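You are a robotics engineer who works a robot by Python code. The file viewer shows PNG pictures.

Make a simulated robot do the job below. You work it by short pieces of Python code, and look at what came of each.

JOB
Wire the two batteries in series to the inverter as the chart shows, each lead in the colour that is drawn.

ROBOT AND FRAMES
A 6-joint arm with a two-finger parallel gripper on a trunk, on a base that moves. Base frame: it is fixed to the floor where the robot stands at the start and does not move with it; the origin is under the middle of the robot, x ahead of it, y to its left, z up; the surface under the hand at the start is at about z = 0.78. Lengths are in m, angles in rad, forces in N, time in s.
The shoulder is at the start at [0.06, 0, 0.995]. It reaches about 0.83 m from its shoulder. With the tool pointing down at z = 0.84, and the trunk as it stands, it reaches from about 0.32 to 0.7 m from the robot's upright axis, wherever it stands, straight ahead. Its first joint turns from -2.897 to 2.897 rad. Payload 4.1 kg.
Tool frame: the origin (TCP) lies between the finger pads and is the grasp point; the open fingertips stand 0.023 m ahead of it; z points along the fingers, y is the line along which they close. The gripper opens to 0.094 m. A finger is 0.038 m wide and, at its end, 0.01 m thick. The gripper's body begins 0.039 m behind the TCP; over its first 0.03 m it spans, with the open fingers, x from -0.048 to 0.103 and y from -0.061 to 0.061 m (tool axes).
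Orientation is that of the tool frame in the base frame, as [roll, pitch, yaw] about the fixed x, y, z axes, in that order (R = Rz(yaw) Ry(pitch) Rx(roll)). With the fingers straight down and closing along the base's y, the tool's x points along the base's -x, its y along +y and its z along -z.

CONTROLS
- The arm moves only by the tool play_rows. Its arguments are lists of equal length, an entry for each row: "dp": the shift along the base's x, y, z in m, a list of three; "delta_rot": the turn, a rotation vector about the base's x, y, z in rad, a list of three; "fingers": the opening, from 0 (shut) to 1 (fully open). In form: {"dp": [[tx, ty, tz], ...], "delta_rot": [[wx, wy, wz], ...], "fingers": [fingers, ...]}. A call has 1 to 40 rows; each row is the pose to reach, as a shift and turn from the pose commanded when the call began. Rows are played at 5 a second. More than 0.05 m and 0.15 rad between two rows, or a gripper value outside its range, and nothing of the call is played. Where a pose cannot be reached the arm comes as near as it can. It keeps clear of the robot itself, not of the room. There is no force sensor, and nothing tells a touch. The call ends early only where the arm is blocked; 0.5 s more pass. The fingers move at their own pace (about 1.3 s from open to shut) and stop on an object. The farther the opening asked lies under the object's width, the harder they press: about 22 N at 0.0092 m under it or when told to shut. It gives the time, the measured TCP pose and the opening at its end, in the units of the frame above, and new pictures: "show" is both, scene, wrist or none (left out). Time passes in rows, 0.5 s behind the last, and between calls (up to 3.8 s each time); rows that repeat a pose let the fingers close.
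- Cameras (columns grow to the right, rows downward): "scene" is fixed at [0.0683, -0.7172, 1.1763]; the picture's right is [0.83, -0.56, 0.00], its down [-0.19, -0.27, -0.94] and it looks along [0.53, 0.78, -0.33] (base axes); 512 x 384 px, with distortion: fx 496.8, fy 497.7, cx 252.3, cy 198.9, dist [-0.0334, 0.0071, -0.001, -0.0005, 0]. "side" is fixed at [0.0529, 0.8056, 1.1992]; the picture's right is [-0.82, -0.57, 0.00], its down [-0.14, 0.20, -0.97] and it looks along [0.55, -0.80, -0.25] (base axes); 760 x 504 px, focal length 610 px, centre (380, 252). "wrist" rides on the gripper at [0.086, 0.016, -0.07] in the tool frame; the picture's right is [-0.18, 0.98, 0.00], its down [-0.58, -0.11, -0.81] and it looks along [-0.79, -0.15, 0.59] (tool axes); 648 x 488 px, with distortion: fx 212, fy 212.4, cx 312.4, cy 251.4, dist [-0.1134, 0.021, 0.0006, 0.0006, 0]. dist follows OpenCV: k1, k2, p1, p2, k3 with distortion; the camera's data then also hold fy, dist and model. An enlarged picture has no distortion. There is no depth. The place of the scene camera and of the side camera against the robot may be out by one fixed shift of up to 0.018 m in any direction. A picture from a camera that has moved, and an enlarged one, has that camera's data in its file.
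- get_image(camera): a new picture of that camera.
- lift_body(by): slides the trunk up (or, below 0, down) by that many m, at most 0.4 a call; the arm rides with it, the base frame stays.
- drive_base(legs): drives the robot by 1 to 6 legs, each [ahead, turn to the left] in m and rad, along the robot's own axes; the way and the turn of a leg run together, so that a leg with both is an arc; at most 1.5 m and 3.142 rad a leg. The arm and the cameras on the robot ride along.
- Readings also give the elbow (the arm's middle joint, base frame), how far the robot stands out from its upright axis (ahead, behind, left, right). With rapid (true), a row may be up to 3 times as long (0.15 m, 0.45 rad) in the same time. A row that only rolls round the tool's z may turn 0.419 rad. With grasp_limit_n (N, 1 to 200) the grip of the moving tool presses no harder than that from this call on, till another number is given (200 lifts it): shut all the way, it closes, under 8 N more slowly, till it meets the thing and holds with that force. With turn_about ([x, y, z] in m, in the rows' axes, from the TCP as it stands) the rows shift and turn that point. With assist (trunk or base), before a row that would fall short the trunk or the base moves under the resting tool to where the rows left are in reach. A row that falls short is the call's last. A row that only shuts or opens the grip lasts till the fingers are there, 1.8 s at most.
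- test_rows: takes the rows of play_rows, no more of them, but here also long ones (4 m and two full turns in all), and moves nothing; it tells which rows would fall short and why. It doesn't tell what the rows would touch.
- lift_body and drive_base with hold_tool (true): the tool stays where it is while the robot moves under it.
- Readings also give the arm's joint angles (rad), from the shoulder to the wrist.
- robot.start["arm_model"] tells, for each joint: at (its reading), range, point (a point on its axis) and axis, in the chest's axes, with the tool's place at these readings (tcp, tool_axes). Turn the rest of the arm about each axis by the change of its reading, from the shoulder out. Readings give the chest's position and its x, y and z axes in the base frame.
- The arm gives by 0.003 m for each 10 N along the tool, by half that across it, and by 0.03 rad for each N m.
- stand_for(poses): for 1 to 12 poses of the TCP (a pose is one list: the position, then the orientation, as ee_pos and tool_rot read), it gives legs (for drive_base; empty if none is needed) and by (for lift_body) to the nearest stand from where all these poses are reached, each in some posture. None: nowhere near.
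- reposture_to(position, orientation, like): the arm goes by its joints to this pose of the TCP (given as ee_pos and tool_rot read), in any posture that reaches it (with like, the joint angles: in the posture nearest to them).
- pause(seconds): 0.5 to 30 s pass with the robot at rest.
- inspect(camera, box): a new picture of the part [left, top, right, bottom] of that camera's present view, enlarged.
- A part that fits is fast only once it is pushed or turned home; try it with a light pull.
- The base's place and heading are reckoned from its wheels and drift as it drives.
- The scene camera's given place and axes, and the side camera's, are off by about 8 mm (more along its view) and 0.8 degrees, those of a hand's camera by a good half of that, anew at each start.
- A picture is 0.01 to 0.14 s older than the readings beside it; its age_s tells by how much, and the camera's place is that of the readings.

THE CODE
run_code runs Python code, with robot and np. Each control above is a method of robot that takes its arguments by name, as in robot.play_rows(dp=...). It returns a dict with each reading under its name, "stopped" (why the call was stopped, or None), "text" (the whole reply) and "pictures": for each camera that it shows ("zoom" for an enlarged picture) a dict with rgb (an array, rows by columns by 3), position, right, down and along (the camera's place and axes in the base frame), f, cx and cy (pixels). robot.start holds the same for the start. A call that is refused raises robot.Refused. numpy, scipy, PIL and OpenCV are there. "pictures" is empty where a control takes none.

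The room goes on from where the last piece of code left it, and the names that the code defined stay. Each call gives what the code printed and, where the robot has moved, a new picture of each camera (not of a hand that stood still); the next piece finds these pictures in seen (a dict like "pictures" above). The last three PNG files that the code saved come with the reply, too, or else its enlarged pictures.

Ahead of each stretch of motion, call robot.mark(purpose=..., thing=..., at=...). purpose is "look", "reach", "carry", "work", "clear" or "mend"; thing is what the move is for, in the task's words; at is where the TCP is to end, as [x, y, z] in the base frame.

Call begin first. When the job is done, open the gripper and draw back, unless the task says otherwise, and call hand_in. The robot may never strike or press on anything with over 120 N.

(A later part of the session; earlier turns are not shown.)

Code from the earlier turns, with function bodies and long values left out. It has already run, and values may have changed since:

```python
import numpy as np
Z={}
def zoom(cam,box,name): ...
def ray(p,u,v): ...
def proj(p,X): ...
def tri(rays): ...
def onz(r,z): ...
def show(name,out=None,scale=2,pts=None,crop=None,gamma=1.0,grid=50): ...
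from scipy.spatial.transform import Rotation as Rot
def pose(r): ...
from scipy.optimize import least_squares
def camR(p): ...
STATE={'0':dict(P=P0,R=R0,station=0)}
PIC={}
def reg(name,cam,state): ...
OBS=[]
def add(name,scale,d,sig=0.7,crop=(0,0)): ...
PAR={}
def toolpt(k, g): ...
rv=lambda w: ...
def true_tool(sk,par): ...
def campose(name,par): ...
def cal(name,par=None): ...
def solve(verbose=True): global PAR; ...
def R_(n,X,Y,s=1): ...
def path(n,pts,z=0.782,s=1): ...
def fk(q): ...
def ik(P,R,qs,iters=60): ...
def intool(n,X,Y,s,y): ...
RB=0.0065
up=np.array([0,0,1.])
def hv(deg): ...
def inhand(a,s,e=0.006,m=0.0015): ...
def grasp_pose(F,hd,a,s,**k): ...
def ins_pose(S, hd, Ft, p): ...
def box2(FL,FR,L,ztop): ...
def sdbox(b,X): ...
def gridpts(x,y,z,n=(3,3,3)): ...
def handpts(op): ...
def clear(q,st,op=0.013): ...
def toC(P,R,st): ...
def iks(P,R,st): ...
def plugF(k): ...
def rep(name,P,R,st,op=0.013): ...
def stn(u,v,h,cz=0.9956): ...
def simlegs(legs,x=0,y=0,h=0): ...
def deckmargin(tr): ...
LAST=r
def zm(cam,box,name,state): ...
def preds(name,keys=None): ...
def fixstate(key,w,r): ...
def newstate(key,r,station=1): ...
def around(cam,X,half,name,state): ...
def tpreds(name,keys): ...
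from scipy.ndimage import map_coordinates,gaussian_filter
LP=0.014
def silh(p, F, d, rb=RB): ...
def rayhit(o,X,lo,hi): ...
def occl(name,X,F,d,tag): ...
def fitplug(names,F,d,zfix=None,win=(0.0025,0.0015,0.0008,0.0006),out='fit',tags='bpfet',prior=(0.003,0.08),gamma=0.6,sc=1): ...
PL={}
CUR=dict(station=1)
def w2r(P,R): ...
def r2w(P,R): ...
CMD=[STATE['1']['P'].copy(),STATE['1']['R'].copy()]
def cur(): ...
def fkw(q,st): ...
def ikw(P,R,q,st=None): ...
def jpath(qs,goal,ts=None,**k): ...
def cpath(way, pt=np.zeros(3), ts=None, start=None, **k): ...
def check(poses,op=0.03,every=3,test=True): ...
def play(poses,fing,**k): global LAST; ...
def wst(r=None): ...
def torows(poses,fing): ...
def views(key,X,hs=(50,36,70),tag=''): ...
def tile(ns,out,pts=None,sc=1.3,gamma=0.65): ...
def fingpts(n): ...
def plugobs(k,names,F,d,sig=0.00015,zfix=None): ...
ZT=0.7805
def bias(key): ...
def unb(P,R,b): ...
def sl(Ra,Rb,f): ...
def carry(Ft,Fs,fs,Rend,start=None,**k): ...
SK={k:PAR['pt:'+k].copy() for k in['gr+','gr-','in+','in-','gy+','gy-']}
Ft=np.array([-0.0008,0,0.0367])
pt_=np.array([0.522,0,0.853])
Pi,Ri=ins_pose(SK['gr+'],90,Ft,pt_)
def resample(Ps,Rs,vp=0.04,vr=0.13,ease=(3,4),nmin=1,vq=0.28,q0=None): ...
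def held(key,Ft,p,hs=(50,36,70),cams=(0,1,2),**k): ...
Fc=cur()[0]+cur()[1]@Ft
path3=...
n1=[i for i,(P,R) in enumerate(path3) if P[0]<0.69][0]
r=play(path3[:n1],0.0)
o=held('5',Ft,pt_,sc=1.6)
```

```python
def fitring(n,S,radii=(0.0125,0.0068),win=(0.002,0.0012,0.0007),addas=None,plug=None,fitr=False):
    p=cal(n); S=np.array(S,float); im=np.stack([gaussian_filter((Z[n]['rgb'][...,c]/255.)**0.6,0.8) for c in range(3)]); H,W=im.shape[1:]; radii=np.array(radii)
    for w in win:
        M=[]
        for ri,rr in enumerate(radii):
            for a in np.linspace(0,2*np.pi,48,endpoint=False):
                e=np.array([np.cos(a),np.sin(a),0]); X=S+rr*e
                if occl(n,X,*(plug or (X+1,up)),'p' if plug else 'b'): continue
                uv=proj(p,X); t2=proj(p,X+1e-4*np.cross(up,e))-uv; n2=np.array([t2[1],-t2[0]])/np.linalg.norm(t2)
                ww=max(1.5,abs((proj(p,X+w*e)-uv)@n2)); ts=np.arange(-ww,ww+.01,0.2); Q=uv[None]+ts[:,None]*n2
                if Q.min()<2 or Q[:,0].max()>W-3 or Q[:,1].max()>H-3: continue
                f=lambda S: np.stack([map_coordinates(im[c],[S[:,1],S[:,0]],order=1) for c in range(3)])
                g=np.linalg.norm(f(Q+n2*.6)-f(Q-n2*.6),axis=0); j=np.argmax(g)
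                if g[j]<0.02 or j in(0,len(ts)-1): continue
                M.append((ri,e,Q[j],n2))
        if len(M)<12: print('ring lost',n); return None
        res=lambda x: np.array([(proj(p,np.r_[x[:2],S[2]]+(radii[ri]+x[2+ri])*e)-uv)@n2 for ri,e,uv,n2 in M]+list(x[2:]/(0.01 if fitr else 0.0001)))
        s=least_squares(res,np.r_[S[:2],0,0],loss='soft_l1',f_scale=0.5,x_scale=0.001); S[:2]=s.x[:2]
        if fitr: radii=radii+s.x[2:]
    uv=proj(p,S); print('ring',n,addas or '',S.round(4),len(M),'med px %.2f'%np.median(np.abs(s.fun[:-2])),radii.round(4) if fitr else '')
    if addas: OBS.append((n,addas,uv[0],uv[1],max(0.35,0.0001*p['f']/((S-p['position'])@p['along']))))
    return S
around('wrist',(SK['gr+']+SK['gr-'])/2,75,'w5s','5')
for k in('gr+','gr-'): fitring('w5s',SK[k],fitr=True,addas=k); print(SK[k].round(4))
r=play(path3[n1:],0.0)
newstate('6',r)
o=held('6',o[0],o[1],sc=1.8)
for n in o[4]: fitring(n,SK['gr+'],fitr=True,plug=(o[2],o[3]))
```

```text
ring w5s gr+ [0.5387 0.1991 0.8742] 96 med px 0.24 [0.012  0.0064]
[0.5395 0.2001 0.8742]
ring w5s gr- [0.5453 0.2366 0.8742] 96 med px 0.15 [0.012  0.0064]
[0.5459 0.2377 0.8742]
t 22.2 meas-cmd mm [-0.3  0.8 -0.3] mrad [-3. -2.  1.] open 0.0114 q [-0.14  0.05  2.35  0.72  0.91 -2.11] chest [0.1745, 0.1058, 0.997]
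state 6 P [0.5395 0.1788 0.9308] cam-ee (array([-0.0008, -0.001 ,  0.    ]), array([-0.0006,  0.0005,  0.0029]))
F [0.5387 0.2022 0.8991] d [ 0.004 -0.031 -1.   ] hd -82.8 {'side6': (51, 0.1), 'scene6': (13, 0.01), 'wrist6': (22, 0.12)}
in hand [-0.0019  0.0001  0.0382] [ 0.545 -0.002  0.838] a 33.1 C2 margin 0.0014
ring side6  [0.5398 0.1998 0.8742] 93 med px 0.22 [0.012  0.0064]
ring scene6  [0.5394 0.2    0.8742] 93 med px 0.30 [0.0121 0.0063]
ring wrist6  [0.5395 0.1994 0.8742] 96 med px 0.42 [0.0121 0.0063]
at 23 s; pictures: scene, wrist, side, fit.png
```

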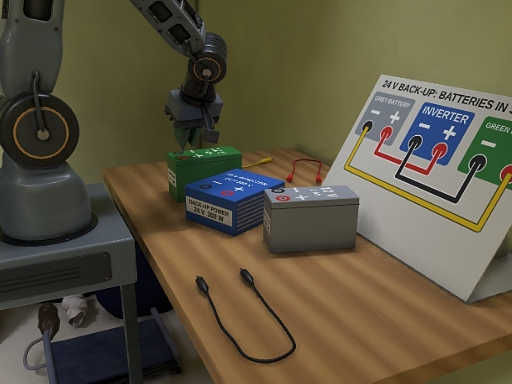

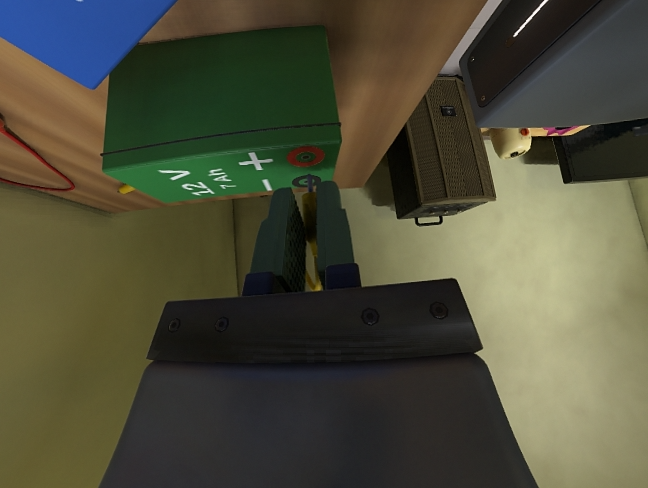

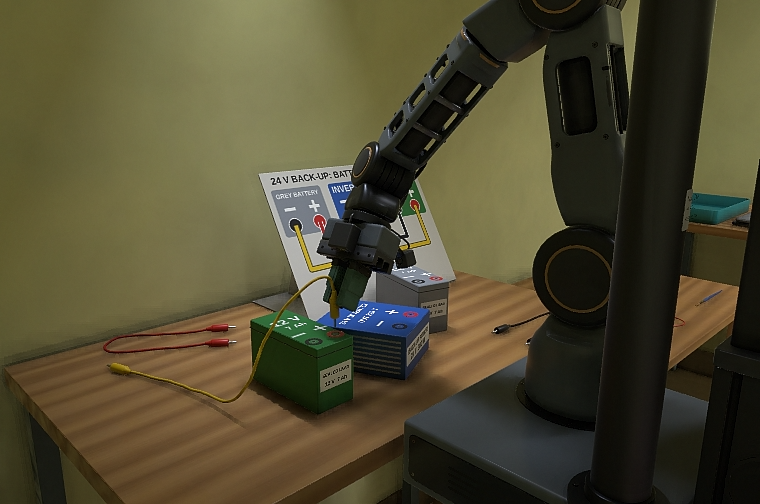

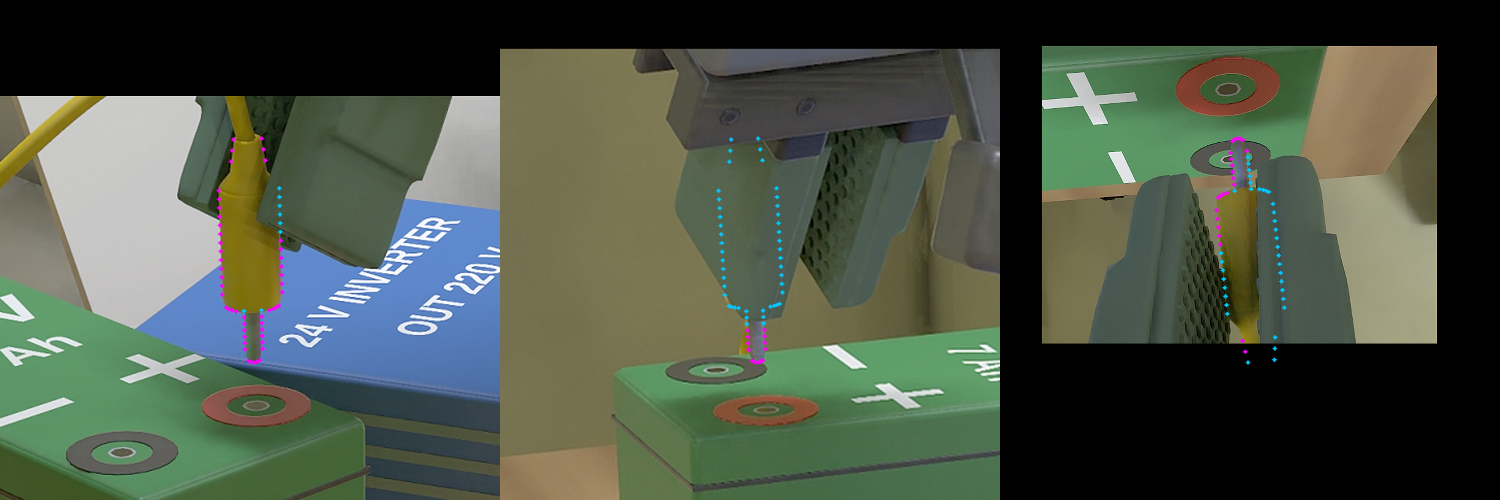

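```python
def rot_to(a,b):
    v=np.cross(a,b); s=np.linalg.norm(v); return rv(v/s*np.arctan2(s,a@b)) if s>1e-9 else np.eye(3)
def aligned(F,d,S,h,gain=1.0):
    # commanded pose that puts the pin tip h above S, plug upright
    Pc,Rc=cur(); Q=rv(gain*Rot.from_matrix(rot_to(d,-up)).as_rotvec()); T=F+d*LP
    return S+up*h+Q@(Pc-T),Q@Rc
def measure(key,S,Ft,p,**k):
    o=held(key,Ft,p,**k)
    rs=[]
    for n in o[4]:
        s=fitring(n,S,radii=(0.012,0.0064),plug=(o[2],o[3]))
        if s is not None: rs.append(ray(cal(n),*proj(cal(n),s)))
    T=o[2]+o[3]*LP; print('tip - socket mm',((T-S)*1000).round(1),'tilt deg',np.degrees(np.arccos(-o[3][2])).round(1))
    if len(rs)>1: S2=tri(rs)[0]; print('  socket tri - S',((S2-S)*1000).round(1))
    return o
S=np.array([0.5396,0.1999,0.8742]); SK['gr+']=S
tg=aligned(o[2],o[3],S,0.0025,gain=0.7)
r=play(cpath([tg],vp=0.005,ease=(0,2)),0.0)
newstate('7',r)
o=measure('7',S,o[0],o[1],sc=1.2,hs=(40,28,55))
```

```text
t 24.4 meas-cmd mm [-0.5 -0.8  0.6] mrad [-8. -1. -5.] open 0.0114 q [-0.12  0.08  2.35  0.75  0.9  -2.15] chest [0.1745, 0.1057, 0.997]
state 7 P [0.5406 0.1753 0.9231] cam-ee (array([-0.0002,  0.0008,  0.0006]), array([ 0.0023,  0.0007, -0.    ]))
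F [0.5399 0.1998 0.891 ] d [ 0.013 -0.029 -0.999] hd -65.2 {'side7': (51, 0.12), 'scene7': (9, 0.39), 'wrist7': (24, 0.15)}
in hand [-0.002  -0.      0.0392] [ 0.559 -0.016  0.829] a 34.0 C2 margin 0.0017
ring side7  [0.5397 0.1999 0.8742] 93 med px 0.24 
ring scene7  [0.5397 0.2004 0.8742] 86 med px 0.27 
ring wrist7  [0.5389 0.2017 0.8742] 91 med px 0.50 
tip - socket mm [ 0.5 -0.5  2.8] tilt deg 1.8
  socket tri - S [-0.4  0.5  0.3]
at 24 s; pictures: scene, wrist, side, fit.png
```

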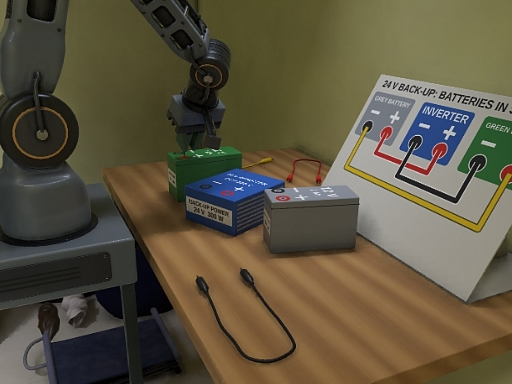

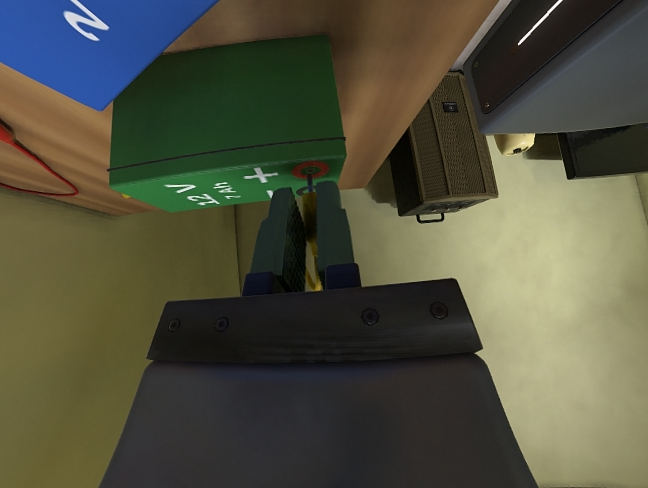

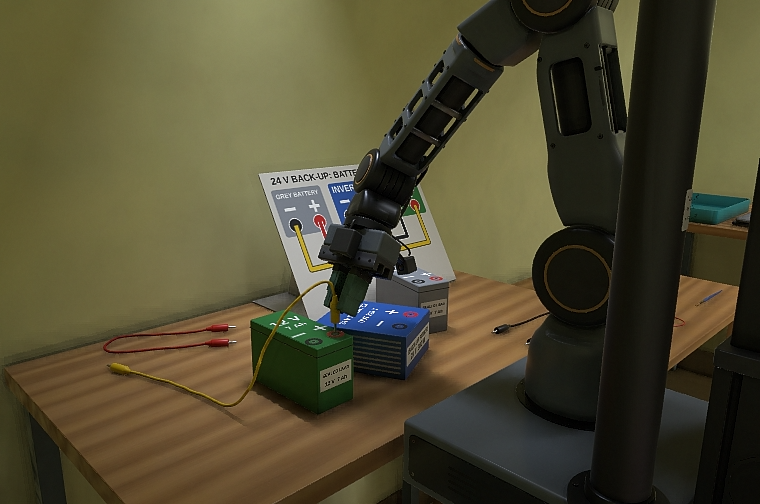

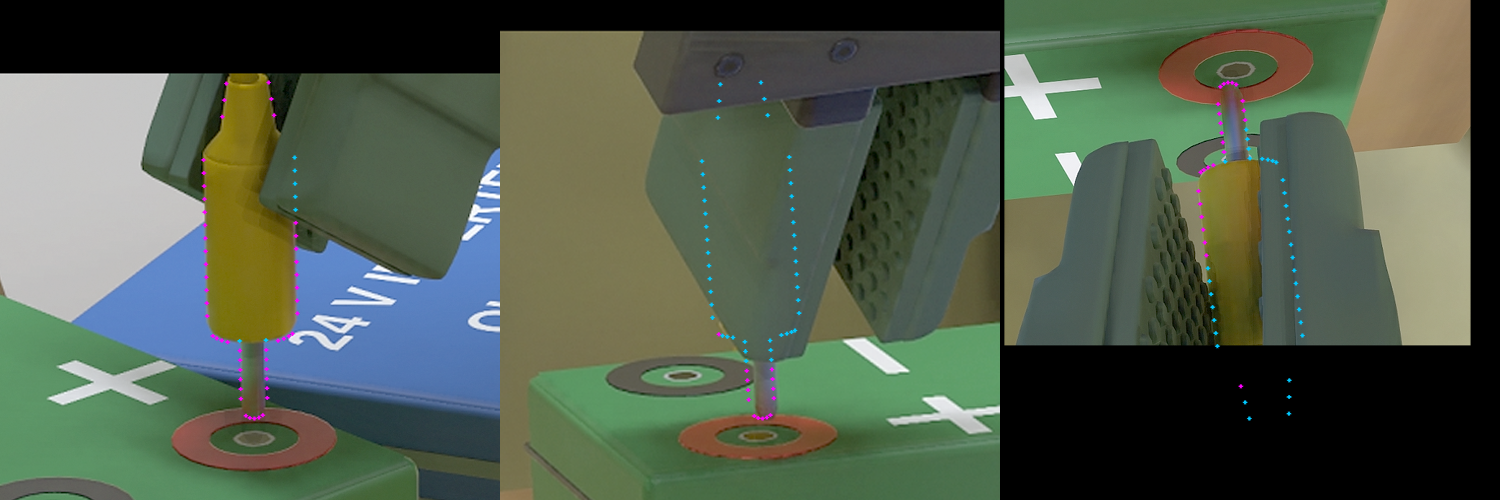

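```python
OFFS={}
_campose=campose
def cal(name,par=None):
    t,R=campose(name,PAR if par is None else par); t=t+OFFS.get(name,0); p=dict(Z[name]); p.update(position=t,right=R[:,0],down=R[:,1],along=R[:,2]); return p
def measure(key,S,Ft,p,hs=(40,28,55),cams=(0,1,2),**k):
    P,R=true_tool(key,PAR); F=P+R@Ft; d=R@p; ns=views(key,F,hs=hs); ns=[ns[i] for i in cams]
    for n in ns:
        OFFS.pop(n,None); s=fitring(n,S,radii=(0.012,0.0064),plug=(F,d))
        if s is not None:
            o_,d_=ray(cal(n),*proj(cal(n),s)); e=S-s; OFFS[n]=e-d_*(e@d_)
    F,d=fitplug(ns,F,d,out='fit',**k); Ft=R.T@(F-P);p=R.T@d
    print('in hand',Ft.round(4),p.round(3),'a %.1f'%np.degrees(np.arctan2(p[0],p[2])),'C2 margin %.4f'%((Ft-[0.019*np.sign(p[0]),0,0.023])@p))
    T=F+d*LP; print('tip - socket mm',((T-S)*1000).round(1),'face',((F-S)*1000).round(1),'tilt deg',np.degrees(np.arccos(-d[2])).round(1))
    for n in ns:
        c=cal(n); v=(S-c['position'])*[1,1,0]; v/=np.linalg.norm(v); print('  ',n,'offs',(OFFS.get(n,np.zeros(3))*1000).round(1))
    return Ft,p,F,d,ns
o=measure('7',S,o[0],o[1],sc=1.2)
```

```text
ring side7  [0.5397 0.2    0.8742] 92 med px 0.21 
ring scene7  [0.5397 0.2004 0.8742] 86 med px 0.26 
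ring wrist7  [0.5389 0.2017 0.8742] 91 med px 0.46 
F [0.5405 0.1989 0.8906] d [ 0.004 -0.012 -1.   ] hd -72.5 {'side7': (47, 0.13), 'scene7': (13, 0.14), 'wrist7': (25, 0.13)}
in hand [-0.0011 -0.0006  0.0391] [ 0.545 -0.006  0.838] a 33.0 C2 margin 0.0026
tip - socket mm [ 1.  -1.1  2.4] face [ 0.9 -1.  16.4] tilt deg 0.7
   side7 offs [-0.1 -0.1  0. ]
   scene7 offs [ 0.1 -0.1 -0.1]
   wrist7 offs [ 0.8 -0.4 -0.6]
at 24 s; pictures: fit.png
```

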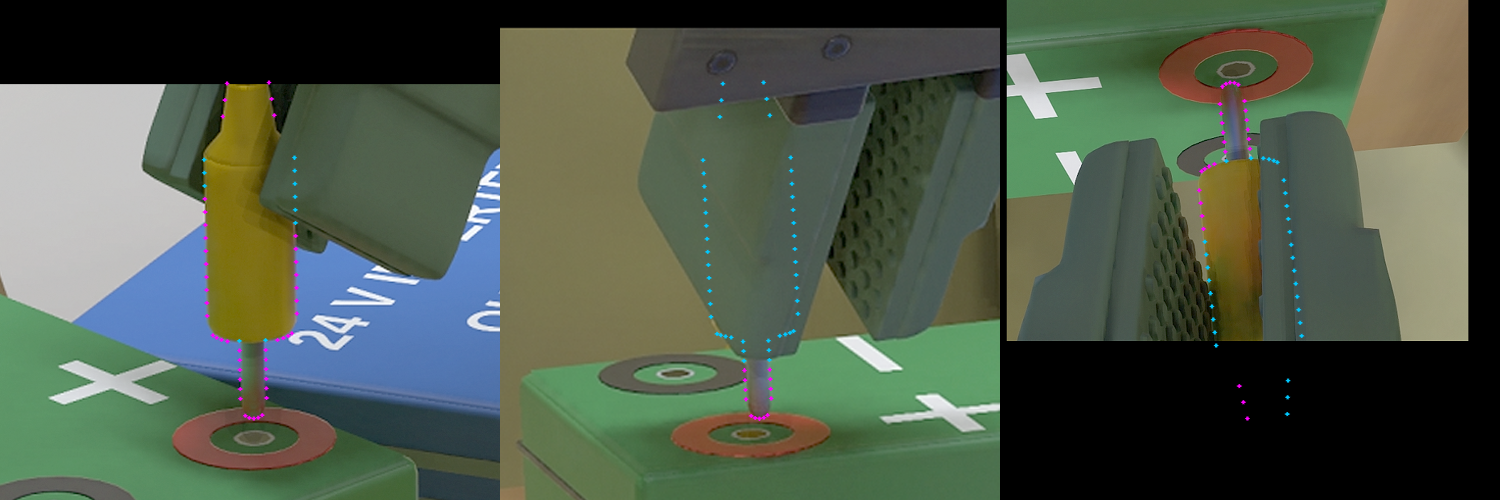

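```python
robot.mark(purpose='work',thing='press yellow plug into green battery +',at=Pi.round(3).tolist())
rows=[aligned(o[2],o[3],S,h,gain=0.5) for h in(0.0018,0.0008,-0.0008,-0.003,-0.0055,-0.007)]
r=play(rows,0.0)
newstate('8',r)
o8=measure('8',S,o[0],o[1],sc=1.2)
```

```text
t 25.9 meas-cmd mm [-0.1 -1.   1.5] mrad [-1. -3.  5.] open 0.0114 q [-0.12  0.1   2.36  0.78  0.89 -2.2 ] chest [0.1745, 0.1056, 0.9971]
state 8 P [0.5403 0.1756 0.9143] cam-ee (array([0.0002, 0.0002, 0.0005]), array([ 0.0024,  0.0011, -0.0019]))
ring side8  [0.5397 0.1999 0.8742] 88 med px 0.22 
ring scene8  [0.5398 0.2004 0.8742] 78 med px 0.24 
ring wrist8  [0.5395 0.2014 0.8742] 53 med px 0.31 
F [0.5396 0.2    0.8826] d [ 0.005  0.002 -1.   ] hd 17.6 {'side8': (49, 0.11), 'scene8': (9, 0.27), 'wrist8': (23, 0.09)}
in hand [-0.0016 -0.0001  0.0389] [ 0.544 -0.007  0.839] a 33.0 C2 margin 0.0021
tip - socket mm [ 0.   0.1 -5.6] face [-0.   0.1  8.4] tilt deg 0.3
   side8 offs [-0.1 -0.1 -0. ]
   scene8 offs [ 0.1 -0.1 -0.1]
   wrist8 offs [ 0.3 -0.2 -0.5]
at 26 s; pictures: scene, wrist, side, fit.png
```

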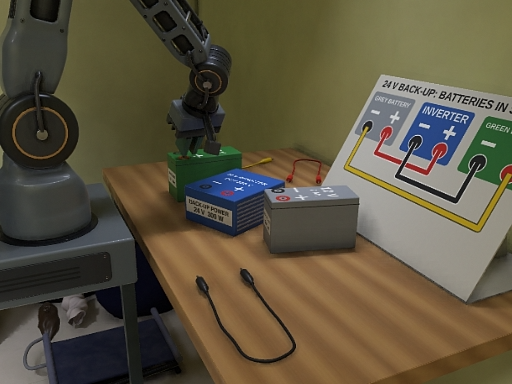

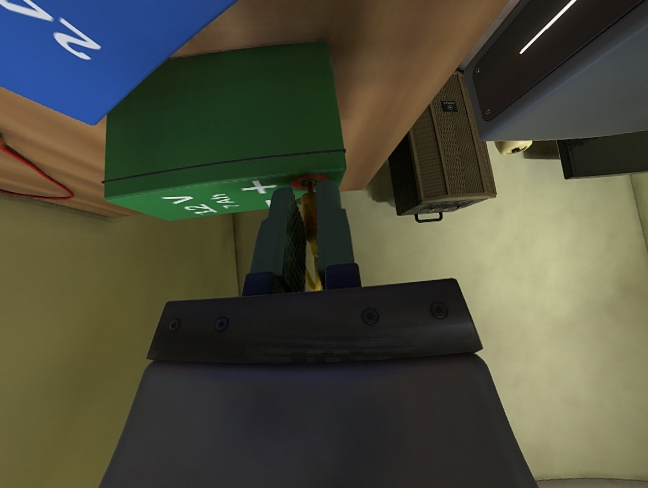

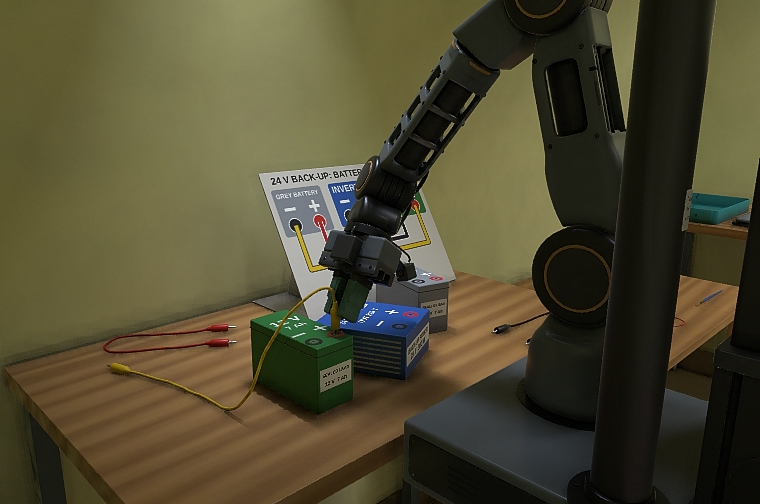

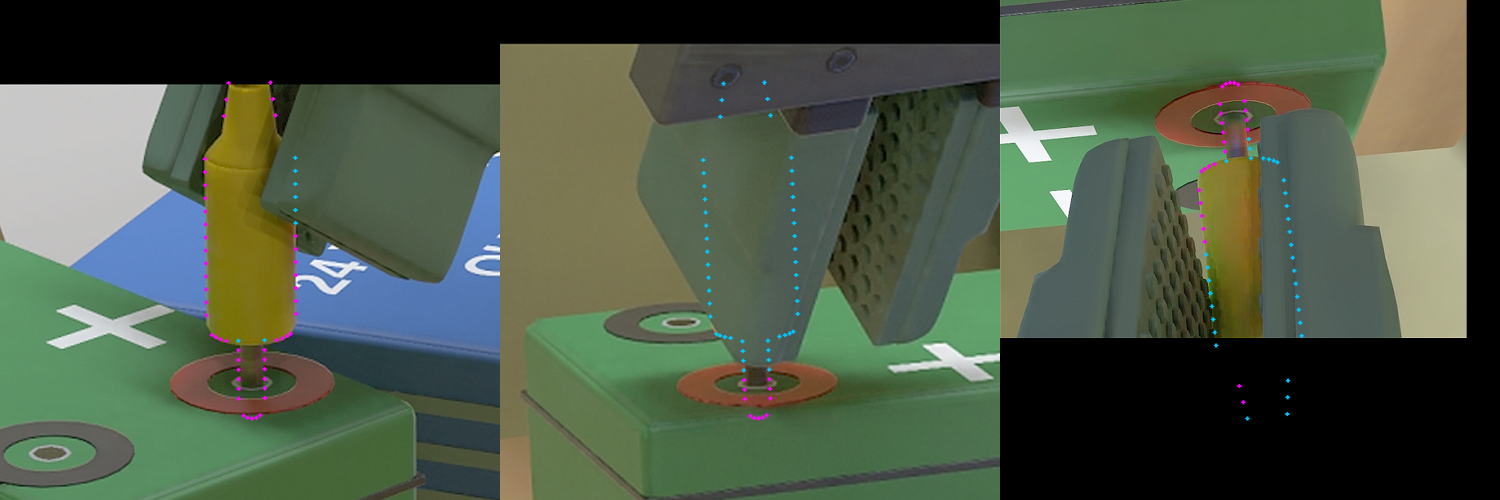

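```python
rows=[aligned(o[2],o[3],S,h,gain=0.5) for h in(-0.0095,-0.012,-0.0145,-0.0165,-0.0175)]
r=play(rows,0.0)
newstate('9',r)
o9=measure('9',S,o8[0],o8[1],sc=1.2,tags='bft')
```

```text
t 27.1 meas-cmd mm [0.4 0.  9. ] mrad [20. -4.  5.] open 0.0115 q [-0.11  0.15  2.37  0.83  0.87 -2.27] chest [0.1727, 0.1051, 0.9949]
state 9 P [0.54   0.1766 0.9017] cam-ee (array([ 0.0004, -0.0017,  0.0003]), array([ 0.0017, -0.0025, -0.0017]))
ring side9  [0.5393 0.2004 0.8742] 41 med px 0.40 
ring scene9  [0.5391 0.1997 0.8742] 16 med px 0.45 
ring wrist9  [0.5393 0.2009 0.8742] 14 med px 0.18 
F [0.5394 0.2    0.8717] d [ 0.024 -0.043 -0.999] hd -60.9 {'side9': (30, 0.09), 'scene9': (0, 0.0), 'wrist9': (8, 0.12)}
in hand [-0.0007 -0.0003  0.037 ] [ 0.603 -0.026  0.797] a 37.1 C2 margin -0.0007
tip - socket mm [  0.2  -0.5 -16.5] face [-0.2  0.1 -2.5] tilt deg 2.8
   side9 offs [-0.  -0.1  0.2]
   scene9 offs [ 0.3 -0.1  0.1]
   wrist9 offs [ 0.4 -0.1 -0.2]
at 27 s; pictures: scene, wrist, side, fit.png
```

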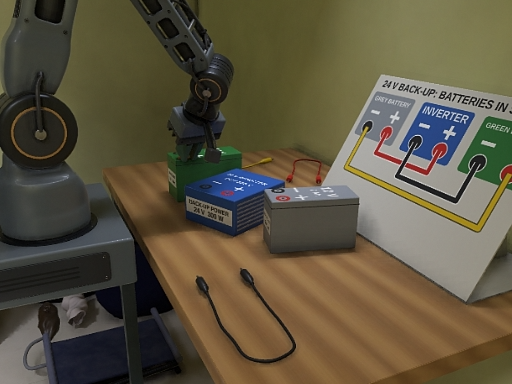

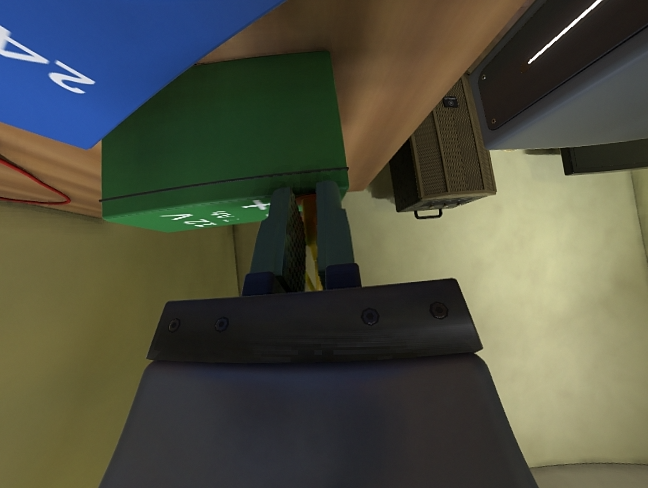

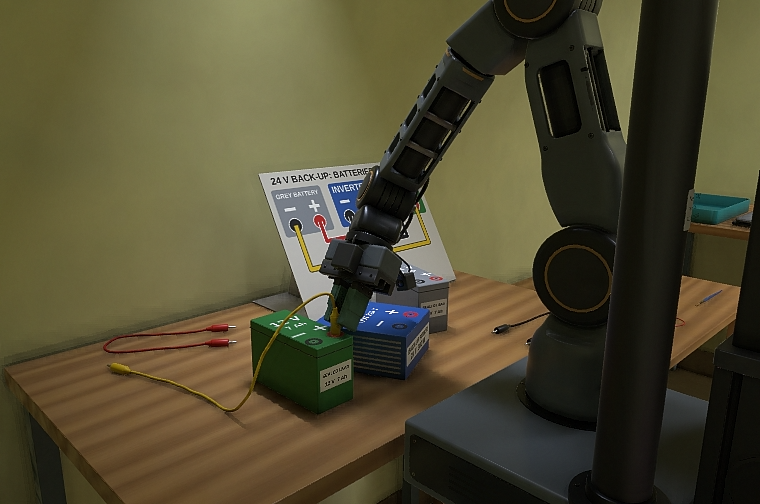

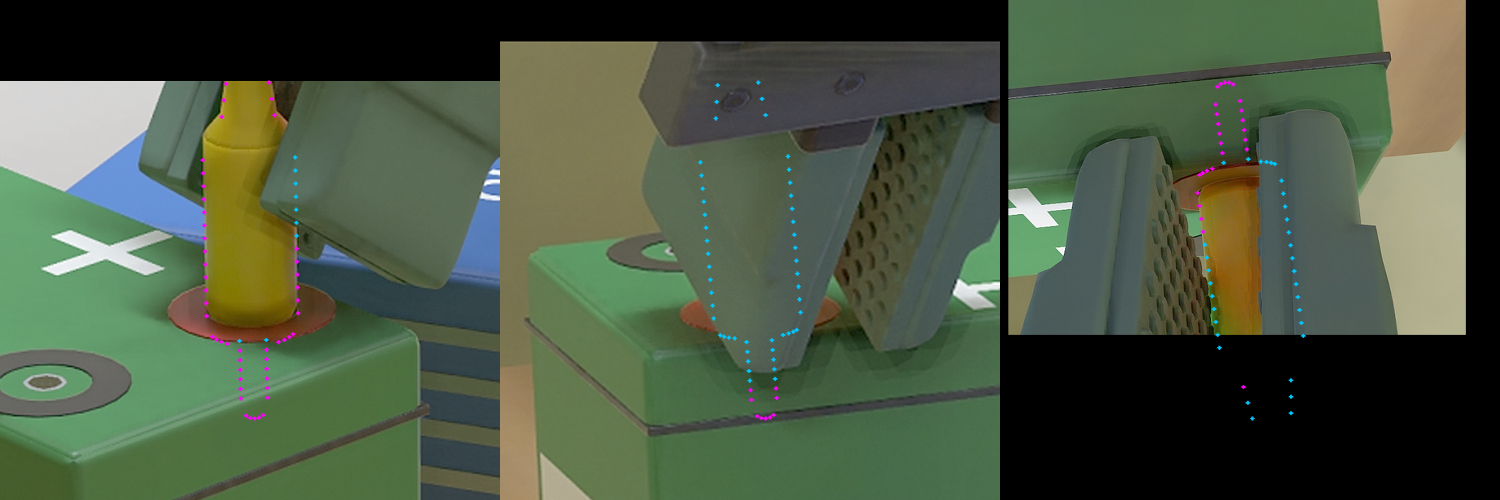

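```python
def aligned(o,S,h,gain=1.0):
    Ft,p,F,d,ns=o[:5]; Pc,Rc=STATE[PIC[ns[0]]['state']]['cmd']
    Q=rv(gain*Rot.from_matrix(rot_to(d,-up)).as_rotvec()); T=F+d*LP
    return S+up*h+Q@(Pc-T),Q@Rc
_ns=newstate
def newstate(key,r,station=None):
    _ns(key,r,station or CUR['station']); STATE[key]['cmd']=cur()
print(r['text'])
Pc,Rc=cur(); dz=STATE['9']['P'][2]-CMD[0][2]; print(dz)
robot.mark(purpose='work',thing='light pull on yellow plug in green battery +',at=(Pc+up*(dz+0.002)).round(3).tolist())
r=play([(Pc+up*z,Rc) for z in(0.004,0.008,dz+0.001,dz+0.002)],0.0)
newstate('10',r)
P,R=true_tool('10',PAR)
o10=measure('10',S,R.T@(S-P),R.T@-up,sc=1.2,tags='bft')
```

```text
t: 27.1
ee_pos: [0.5398, 0.1774, 0.9016]
tool_rot: [3.138, 0.603, -1.565]
opening: 0.0115
joint angles: [-0.108, 0.148, 0.0, 2.365, 0.829, 0.874, -2.269]
elbow: [0.3124, 0.0925, 1.2963]
joints allow a turn about the tool's z of: [5.236, -0.698]
trunk travel left (down, up): [-0.425, 0.165]
robot x, y, heading: [0.1721, 0.1053, -0.176]
stands out: [0.423, 0.261, 0.272, 0.268]
chest position: [0.1727, 0.1051, 0.9949]
chest axes: [[0.9849, -0.1734, 0.001], [0.1734, 0.9849, 0.0004], [-0.0011, -0.0002, 1.0]]
0.009184470242603271
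t 28.1 meas-cmd mm [ 0.7 -0.8 -1.2] mrad [-7. -2. -1.] open 0.0114 q [-0.12  0.13  2.37  0.8   0.86 -2.22] chest [0.1763, 0.107, 0.9949]
state 10 P [0.5401 0.1771 0.9026] cam-ee (array([-0.0001,  0.001 ,  0.0002]), array([ 0.0014, -0.0003, -0.0016]))
ring side10  [0.5393 0.2004 0.8742] 38 med px 0.33 
ring scene10  [0.5395 0.2001 0.8742] 19 med px 0.45 
ring lost wrist10
F [0.5392 0.2007 0.8745] d [-0.028 -0.    -1.   ] hd -179.4 {'side10': (28, 0.06), 'scene10': (0, 0.0), 'wrist10': (7, 0.04)}
in hand [-0.0029  0.0001  0.0354] [0.545 0.024 0.838] a 33.1 C2 margin -0.0015
tip - socket mm [ -0.8   0.7 -13.7] face [-0.4  0.8  0.3] tilt deg 1.6
   side10 offs [-0.  -0.1  0.2]
   scene10 offs [ 0.1 -0.1 -0. ]
   wrist10 offs [0. 0. 0.]
at 28 s; pictures: scene, wrist, side, fit.png
```

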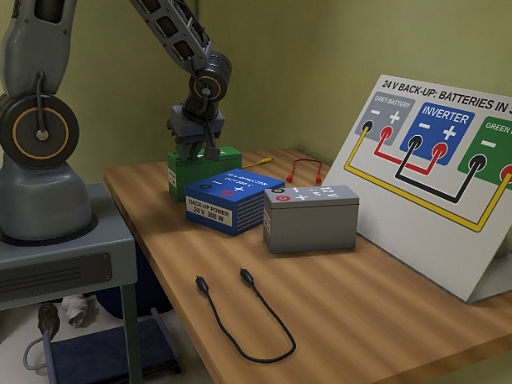

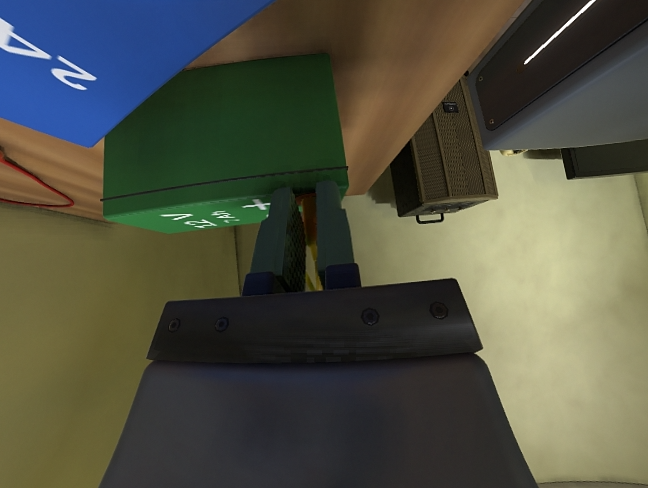

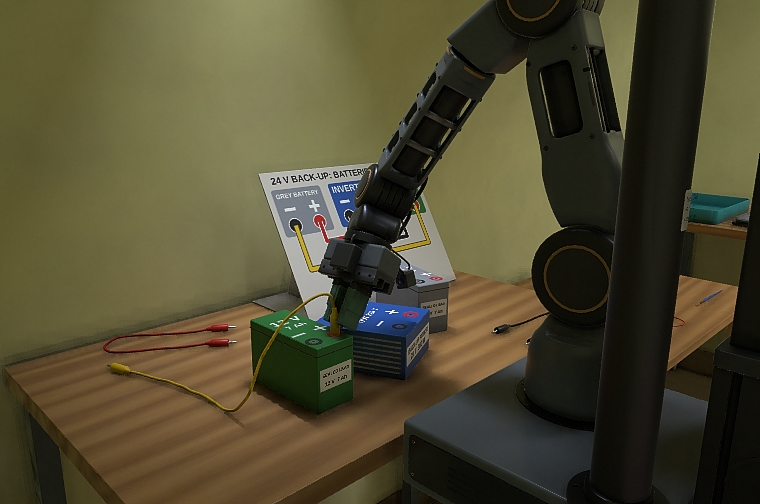

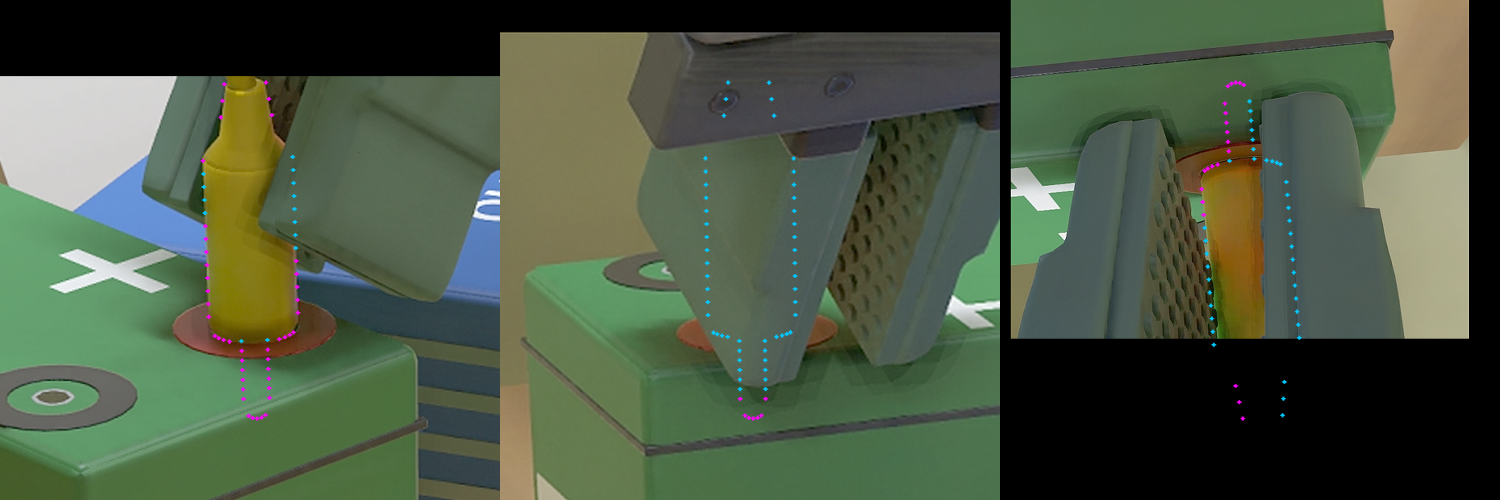

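```python
zm('side',[85,345,165,398],'y1s','10'); zm('scene',[232,140,292,185],'y1c','10')
tile(['y1s','y1c'],'v.png',sc=1.0)
```

```text
at 28 s; pictures: tmp.png, v.png
```

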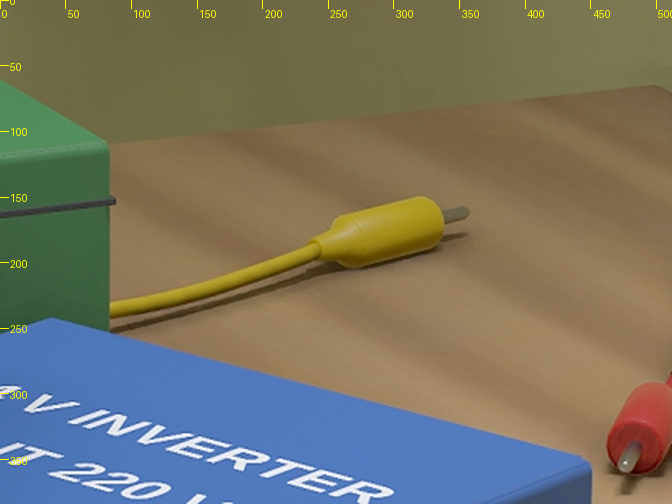

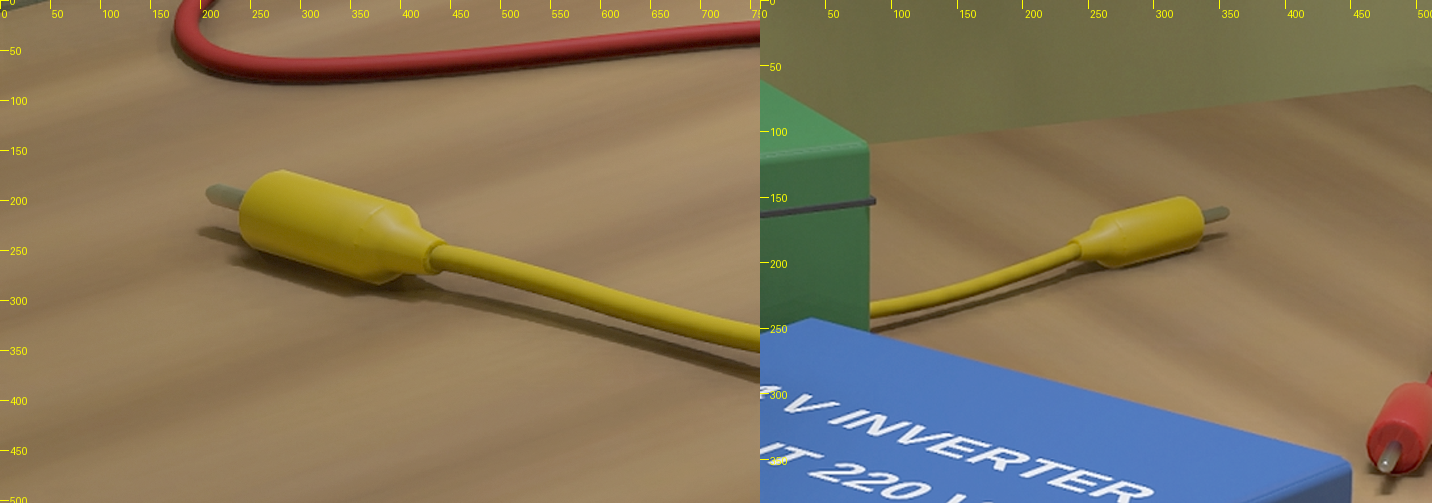

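```python
def initplug(tips,ends):
    T=tri(tips)[0] if len(tips)>1 else onz(tips[0],ZT+RB); E=tri(ends)[0] if len(ends)>1 else onz(ends[0],ZT+RB); d=(T-E)/np.linalg.norm(T-E); print('len',np.linalg.norm(T-E).round(4)); return (T+E)/2+d*0.0125,d
k=504/384
F,d=initplug([R_('y1s',206,191),R_('y1c',1229-760,212,k)],[R_('y1s',439,257),R_('y1c',1077-760,249,k)])
F,d=fitplug(['y1s','y1c'],F,d); PL['y1']=(F,d); hd=np.degrees(np.arctan2(d[1],d[0]))
Pg,Rg=grasp_pose(F,hd,33,1,e=0.0064,m=0.0015); rep('y1',Pg,Rg,wst())
# yellow cable as it hangs, for clearance
Z['S10']=robot.get_image(camera='side')['pictures']['side']; reg('S10','side','10')
print([onz(R_('S10',x,y),ZT+0.002).round(3) for x,y in[(150,379),(190,391),(215,404),(232,411)]])
Pc,Rc=cur()
Ppre=Pg+up*0.022-hv(hd)*0.004
P1_=Pc+np.array([0,-0.018,0.016]); P2_=Pc+np.array([0.012,-0.04,0.05])
way=[(P1_,Rc),(P2_,Rc),(np.array([0.68,0.19,0.985]),sl(Rc,Rg,0.35)),(np.array([0.82,0.27,0.94]),sl(Rc,Rg,0.75)),(Ppre+[0,-0.002,0.03],sl(Rc,Rg,0.98)),(Ppre,Rg)]
path4=cpath(way,vp=0.035,vr=0.11); print(len(path4)); check(path4,op=0.028,every=2)
```

```text
len 0.0521
F [0.868  0.3293 0.7863] d [0.992 0.128 0.006] hd 7.3 {'y1s': (51, 0.08), 'y1c': (50, 0.09)}
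y1 [0.837 0.325 0.808] [[-0.6, 0.92, 1.58, -2.48, 0.42, -0.45], [-0.6, 0.92, 1.58, 0.66, -0.42, 2.69]] [(0.0149, 'body', 'table'), (0.0371, 'wrist', 'green')]
[array([0.795, 0.318, 0.782]), array([0.716, 0.309, 0.782]), array([0.658, 0.314, 0.782]), array([0.625, 0.314, 0.782])]
28
0 [0.539 0.172 0.909] [-0.1   0.11  2.37  0.78  0.89 -2.23]  [(0.0148, 'fing', 'green'), (0.0501, 'cam', 'inv')]
2 [0.544 0.145 0.941] [-0.01  0.05  2.31  0.69  1.01 -2.18]  [(0.0562, 'fing', 'green'), (0.0645, 'fing', 'inv')]
4 [0.572 0.143 0.966] [-0.06  0.05  2.21  0.6   1.01 -2.17]  [(0.0773, 'fing', 'green'), (0.0868, 'fing', 'inv')]
6 [0.61  0.158 0.977] [-0.15  0.08  2.1   0.5   0.94 -2.18]  [(0.0809, 'fing', 'green'), (0.0965, 'fing', 'inv')]
8 [0.651 0.176 0.984] [-0.24  0.15  1.98  0.38  0.85 -2.18]  [(0.0804, 'fing', 'green'), (0.1038, 'fing', 'inv')]
10 [0.689 0.194 0.985] [-0.32  0.22  1.88  0.26  0.76 -2.2 ]  [(0.0823, 'fing', 'green'), (0.121, 'fing', 'inv')]
12 [0.731 0.212 0.979] [-0.38  0.32  1.78  0.12  0.66 -2.22]  [(0.0819, 'fing', 'green'), (0.1203, 'body', 'green')]
14 [0.773 0.232 0.969] [-0.43  0.43  1.67 -0.04  0.55 -2.22]  [(0.0998, 'fing', 'green'), (0.1092, 'body', 'green')]
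16 [0.806 0.253 0.954] [-0.47  0.53  1.6  -0.24  0.43 -2.18]  [(0.1025, 'body', 'green'), (0.1194, 'fing', 'green')]
18 [0.822 0.275 0.936] [-0.52  0.59  1.6  -0.6   0.3  -1.98]  [(0.0969, 'body', 'green'), (0.1206, 'fing', 'table')]
20 [0.828 0.295 0.915] [-0.56  0.65  1.61 -1.15  0.24 -1.55]  [(0.0876, 'body', 'green'), (0.1009, 'fing', 'table')]
22 [0.831 0.311 0.894] [-0.58  0.71  1.61 -1.7   0.24 -1.08]  [(0.0799, 'body', 'green'), (0.0811, 'fing', 'table')]
24 [0.833 0.322 0.867] [-0.6   0.78  1.62 -2.19  0.31 -0.69]  [(0.0566, 'fing', 'table'), (0.0708, 'wrist', 'green')]
26 [0.833 0.325 0.837] [-0.61  0.85  1.62 -2.41  0.38 -0.52]  [(0.0281, 'fing', 'table'), (0.0439, 'body', 'table')]
27 [0.833 0.325 0.83 ] [-0.61  0.86  1.62 -2.44  0.4  -0.49]  [(0.0214, 'fing', 'table'), (0.0369, 'body', 'table')]
every row is in reach
at 28 s; pictures: scene, wrist, side, fit.png
```

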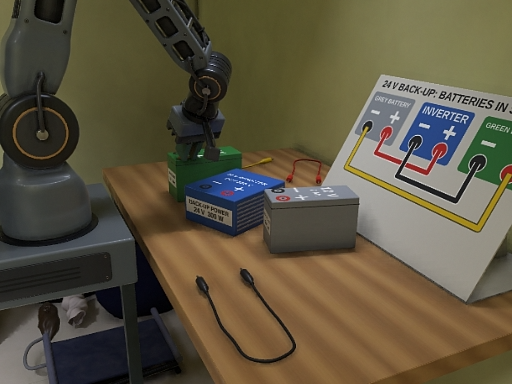

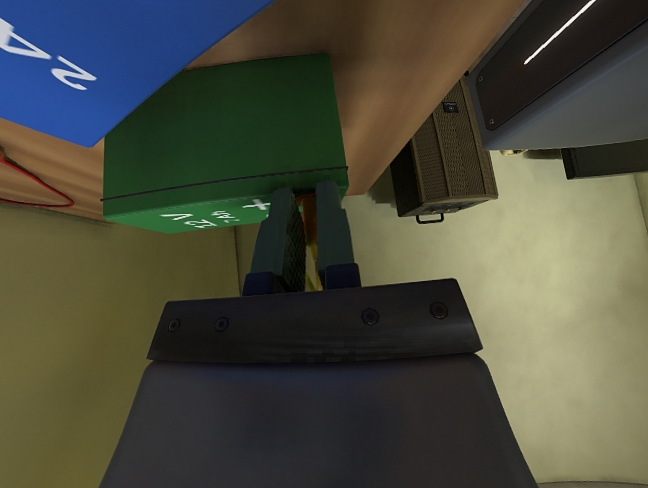

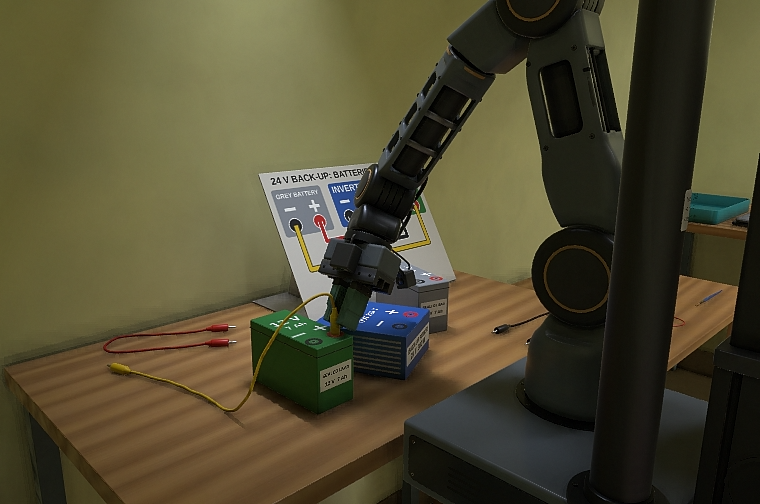

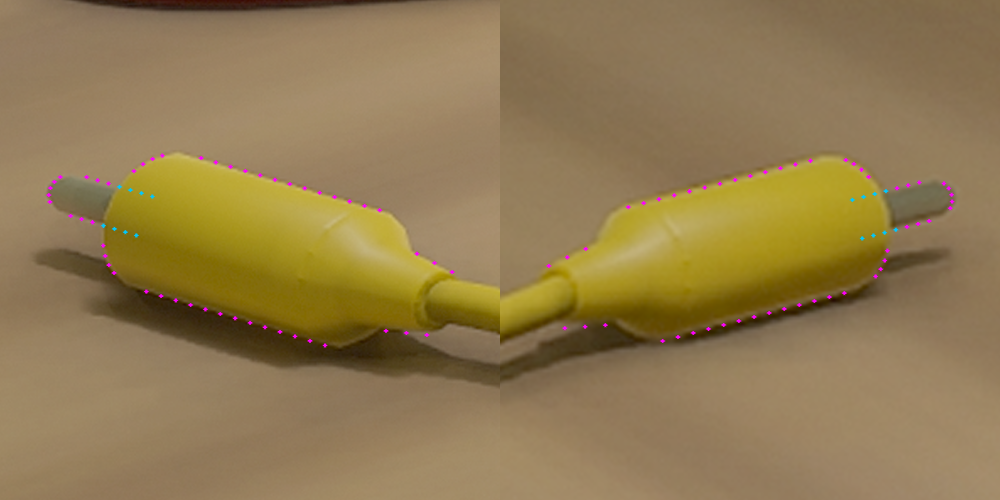

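```python
robot.mark(purpose='clear',thing='yellow plug in green battery +',at=P2_.round(3).tolist())
r=play([cur()]+cpath([(P1_,Rc),(P2_,Rc)],vp=0.02,ease=(2,0)),0.27)
path4=cpath(way[2:],vp=0.035,vr=0.11,ease=(1,4))
robot.mark(purpose='reach',thing='yellow lead, second plug',at=Pg.round(3).tolist())
r=play(path4,0.27)
newstate('11',r)
ns=views('11',F-0.01*d+up*0.005,hs=(50,36,70))
F,d=fitplug(ns,*PL['y1'],sc=1.2)
F2,d2=fitplug(ns[:2],F,d,out='f2');F3,d3=fitplug(ns[2:],F,d,zfix=F2[2],out='f2')
around('side',SK['gr+']+up*0.025,55,'chk','11'); show('chk','chk.png',1,gamma=0.7)
```

```text
t 30.5 meas-cmd mm [-0.6  0.3  0.8] mrad [ 2.  1. -2.] open 0.0257 q [ 0.    0.05  2.27  0.67  1.05 -2.15] chest [0.1758, 0.1071, 0.9952]
t 35.7 meas-cmd mm [ 0.3 -1.2  1.1] mrad [3. 4. 2.] open 0.0257 q [-0.6   0.87  1.61 -2.44  0.39 -0.5 ] chest [0.1758, 0.1072, 0.9952]
state 11 P [0.8341 0.323  0.8313] cam-ee (array([ 0.0006,  0.0009, -0.0004]), array([-0.0007, -0.0007, -0.0018]))
F [0.8678 0.329  0.7862] d [0.991 0.131 0.006] hd 7.5 {'side11': (44, 0.15), 'scene11': (51, 0.17), 'wrist11': (55, 0.08)}
F [0.8679 0.3293 0.7863] d [0.991 0.135 0.006] hd 7.8 {'side11': (44, 0.13), 'scene11': (51, 0.13)}
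F [0.8678 0.3288 0.7863] d [0.992 0.124 0.012] hd 7.2 {'wrist11': (55, 0.06)}
at 36 s; pictures: scene, wrist, side, fit.png, f2.png, chk.png
```

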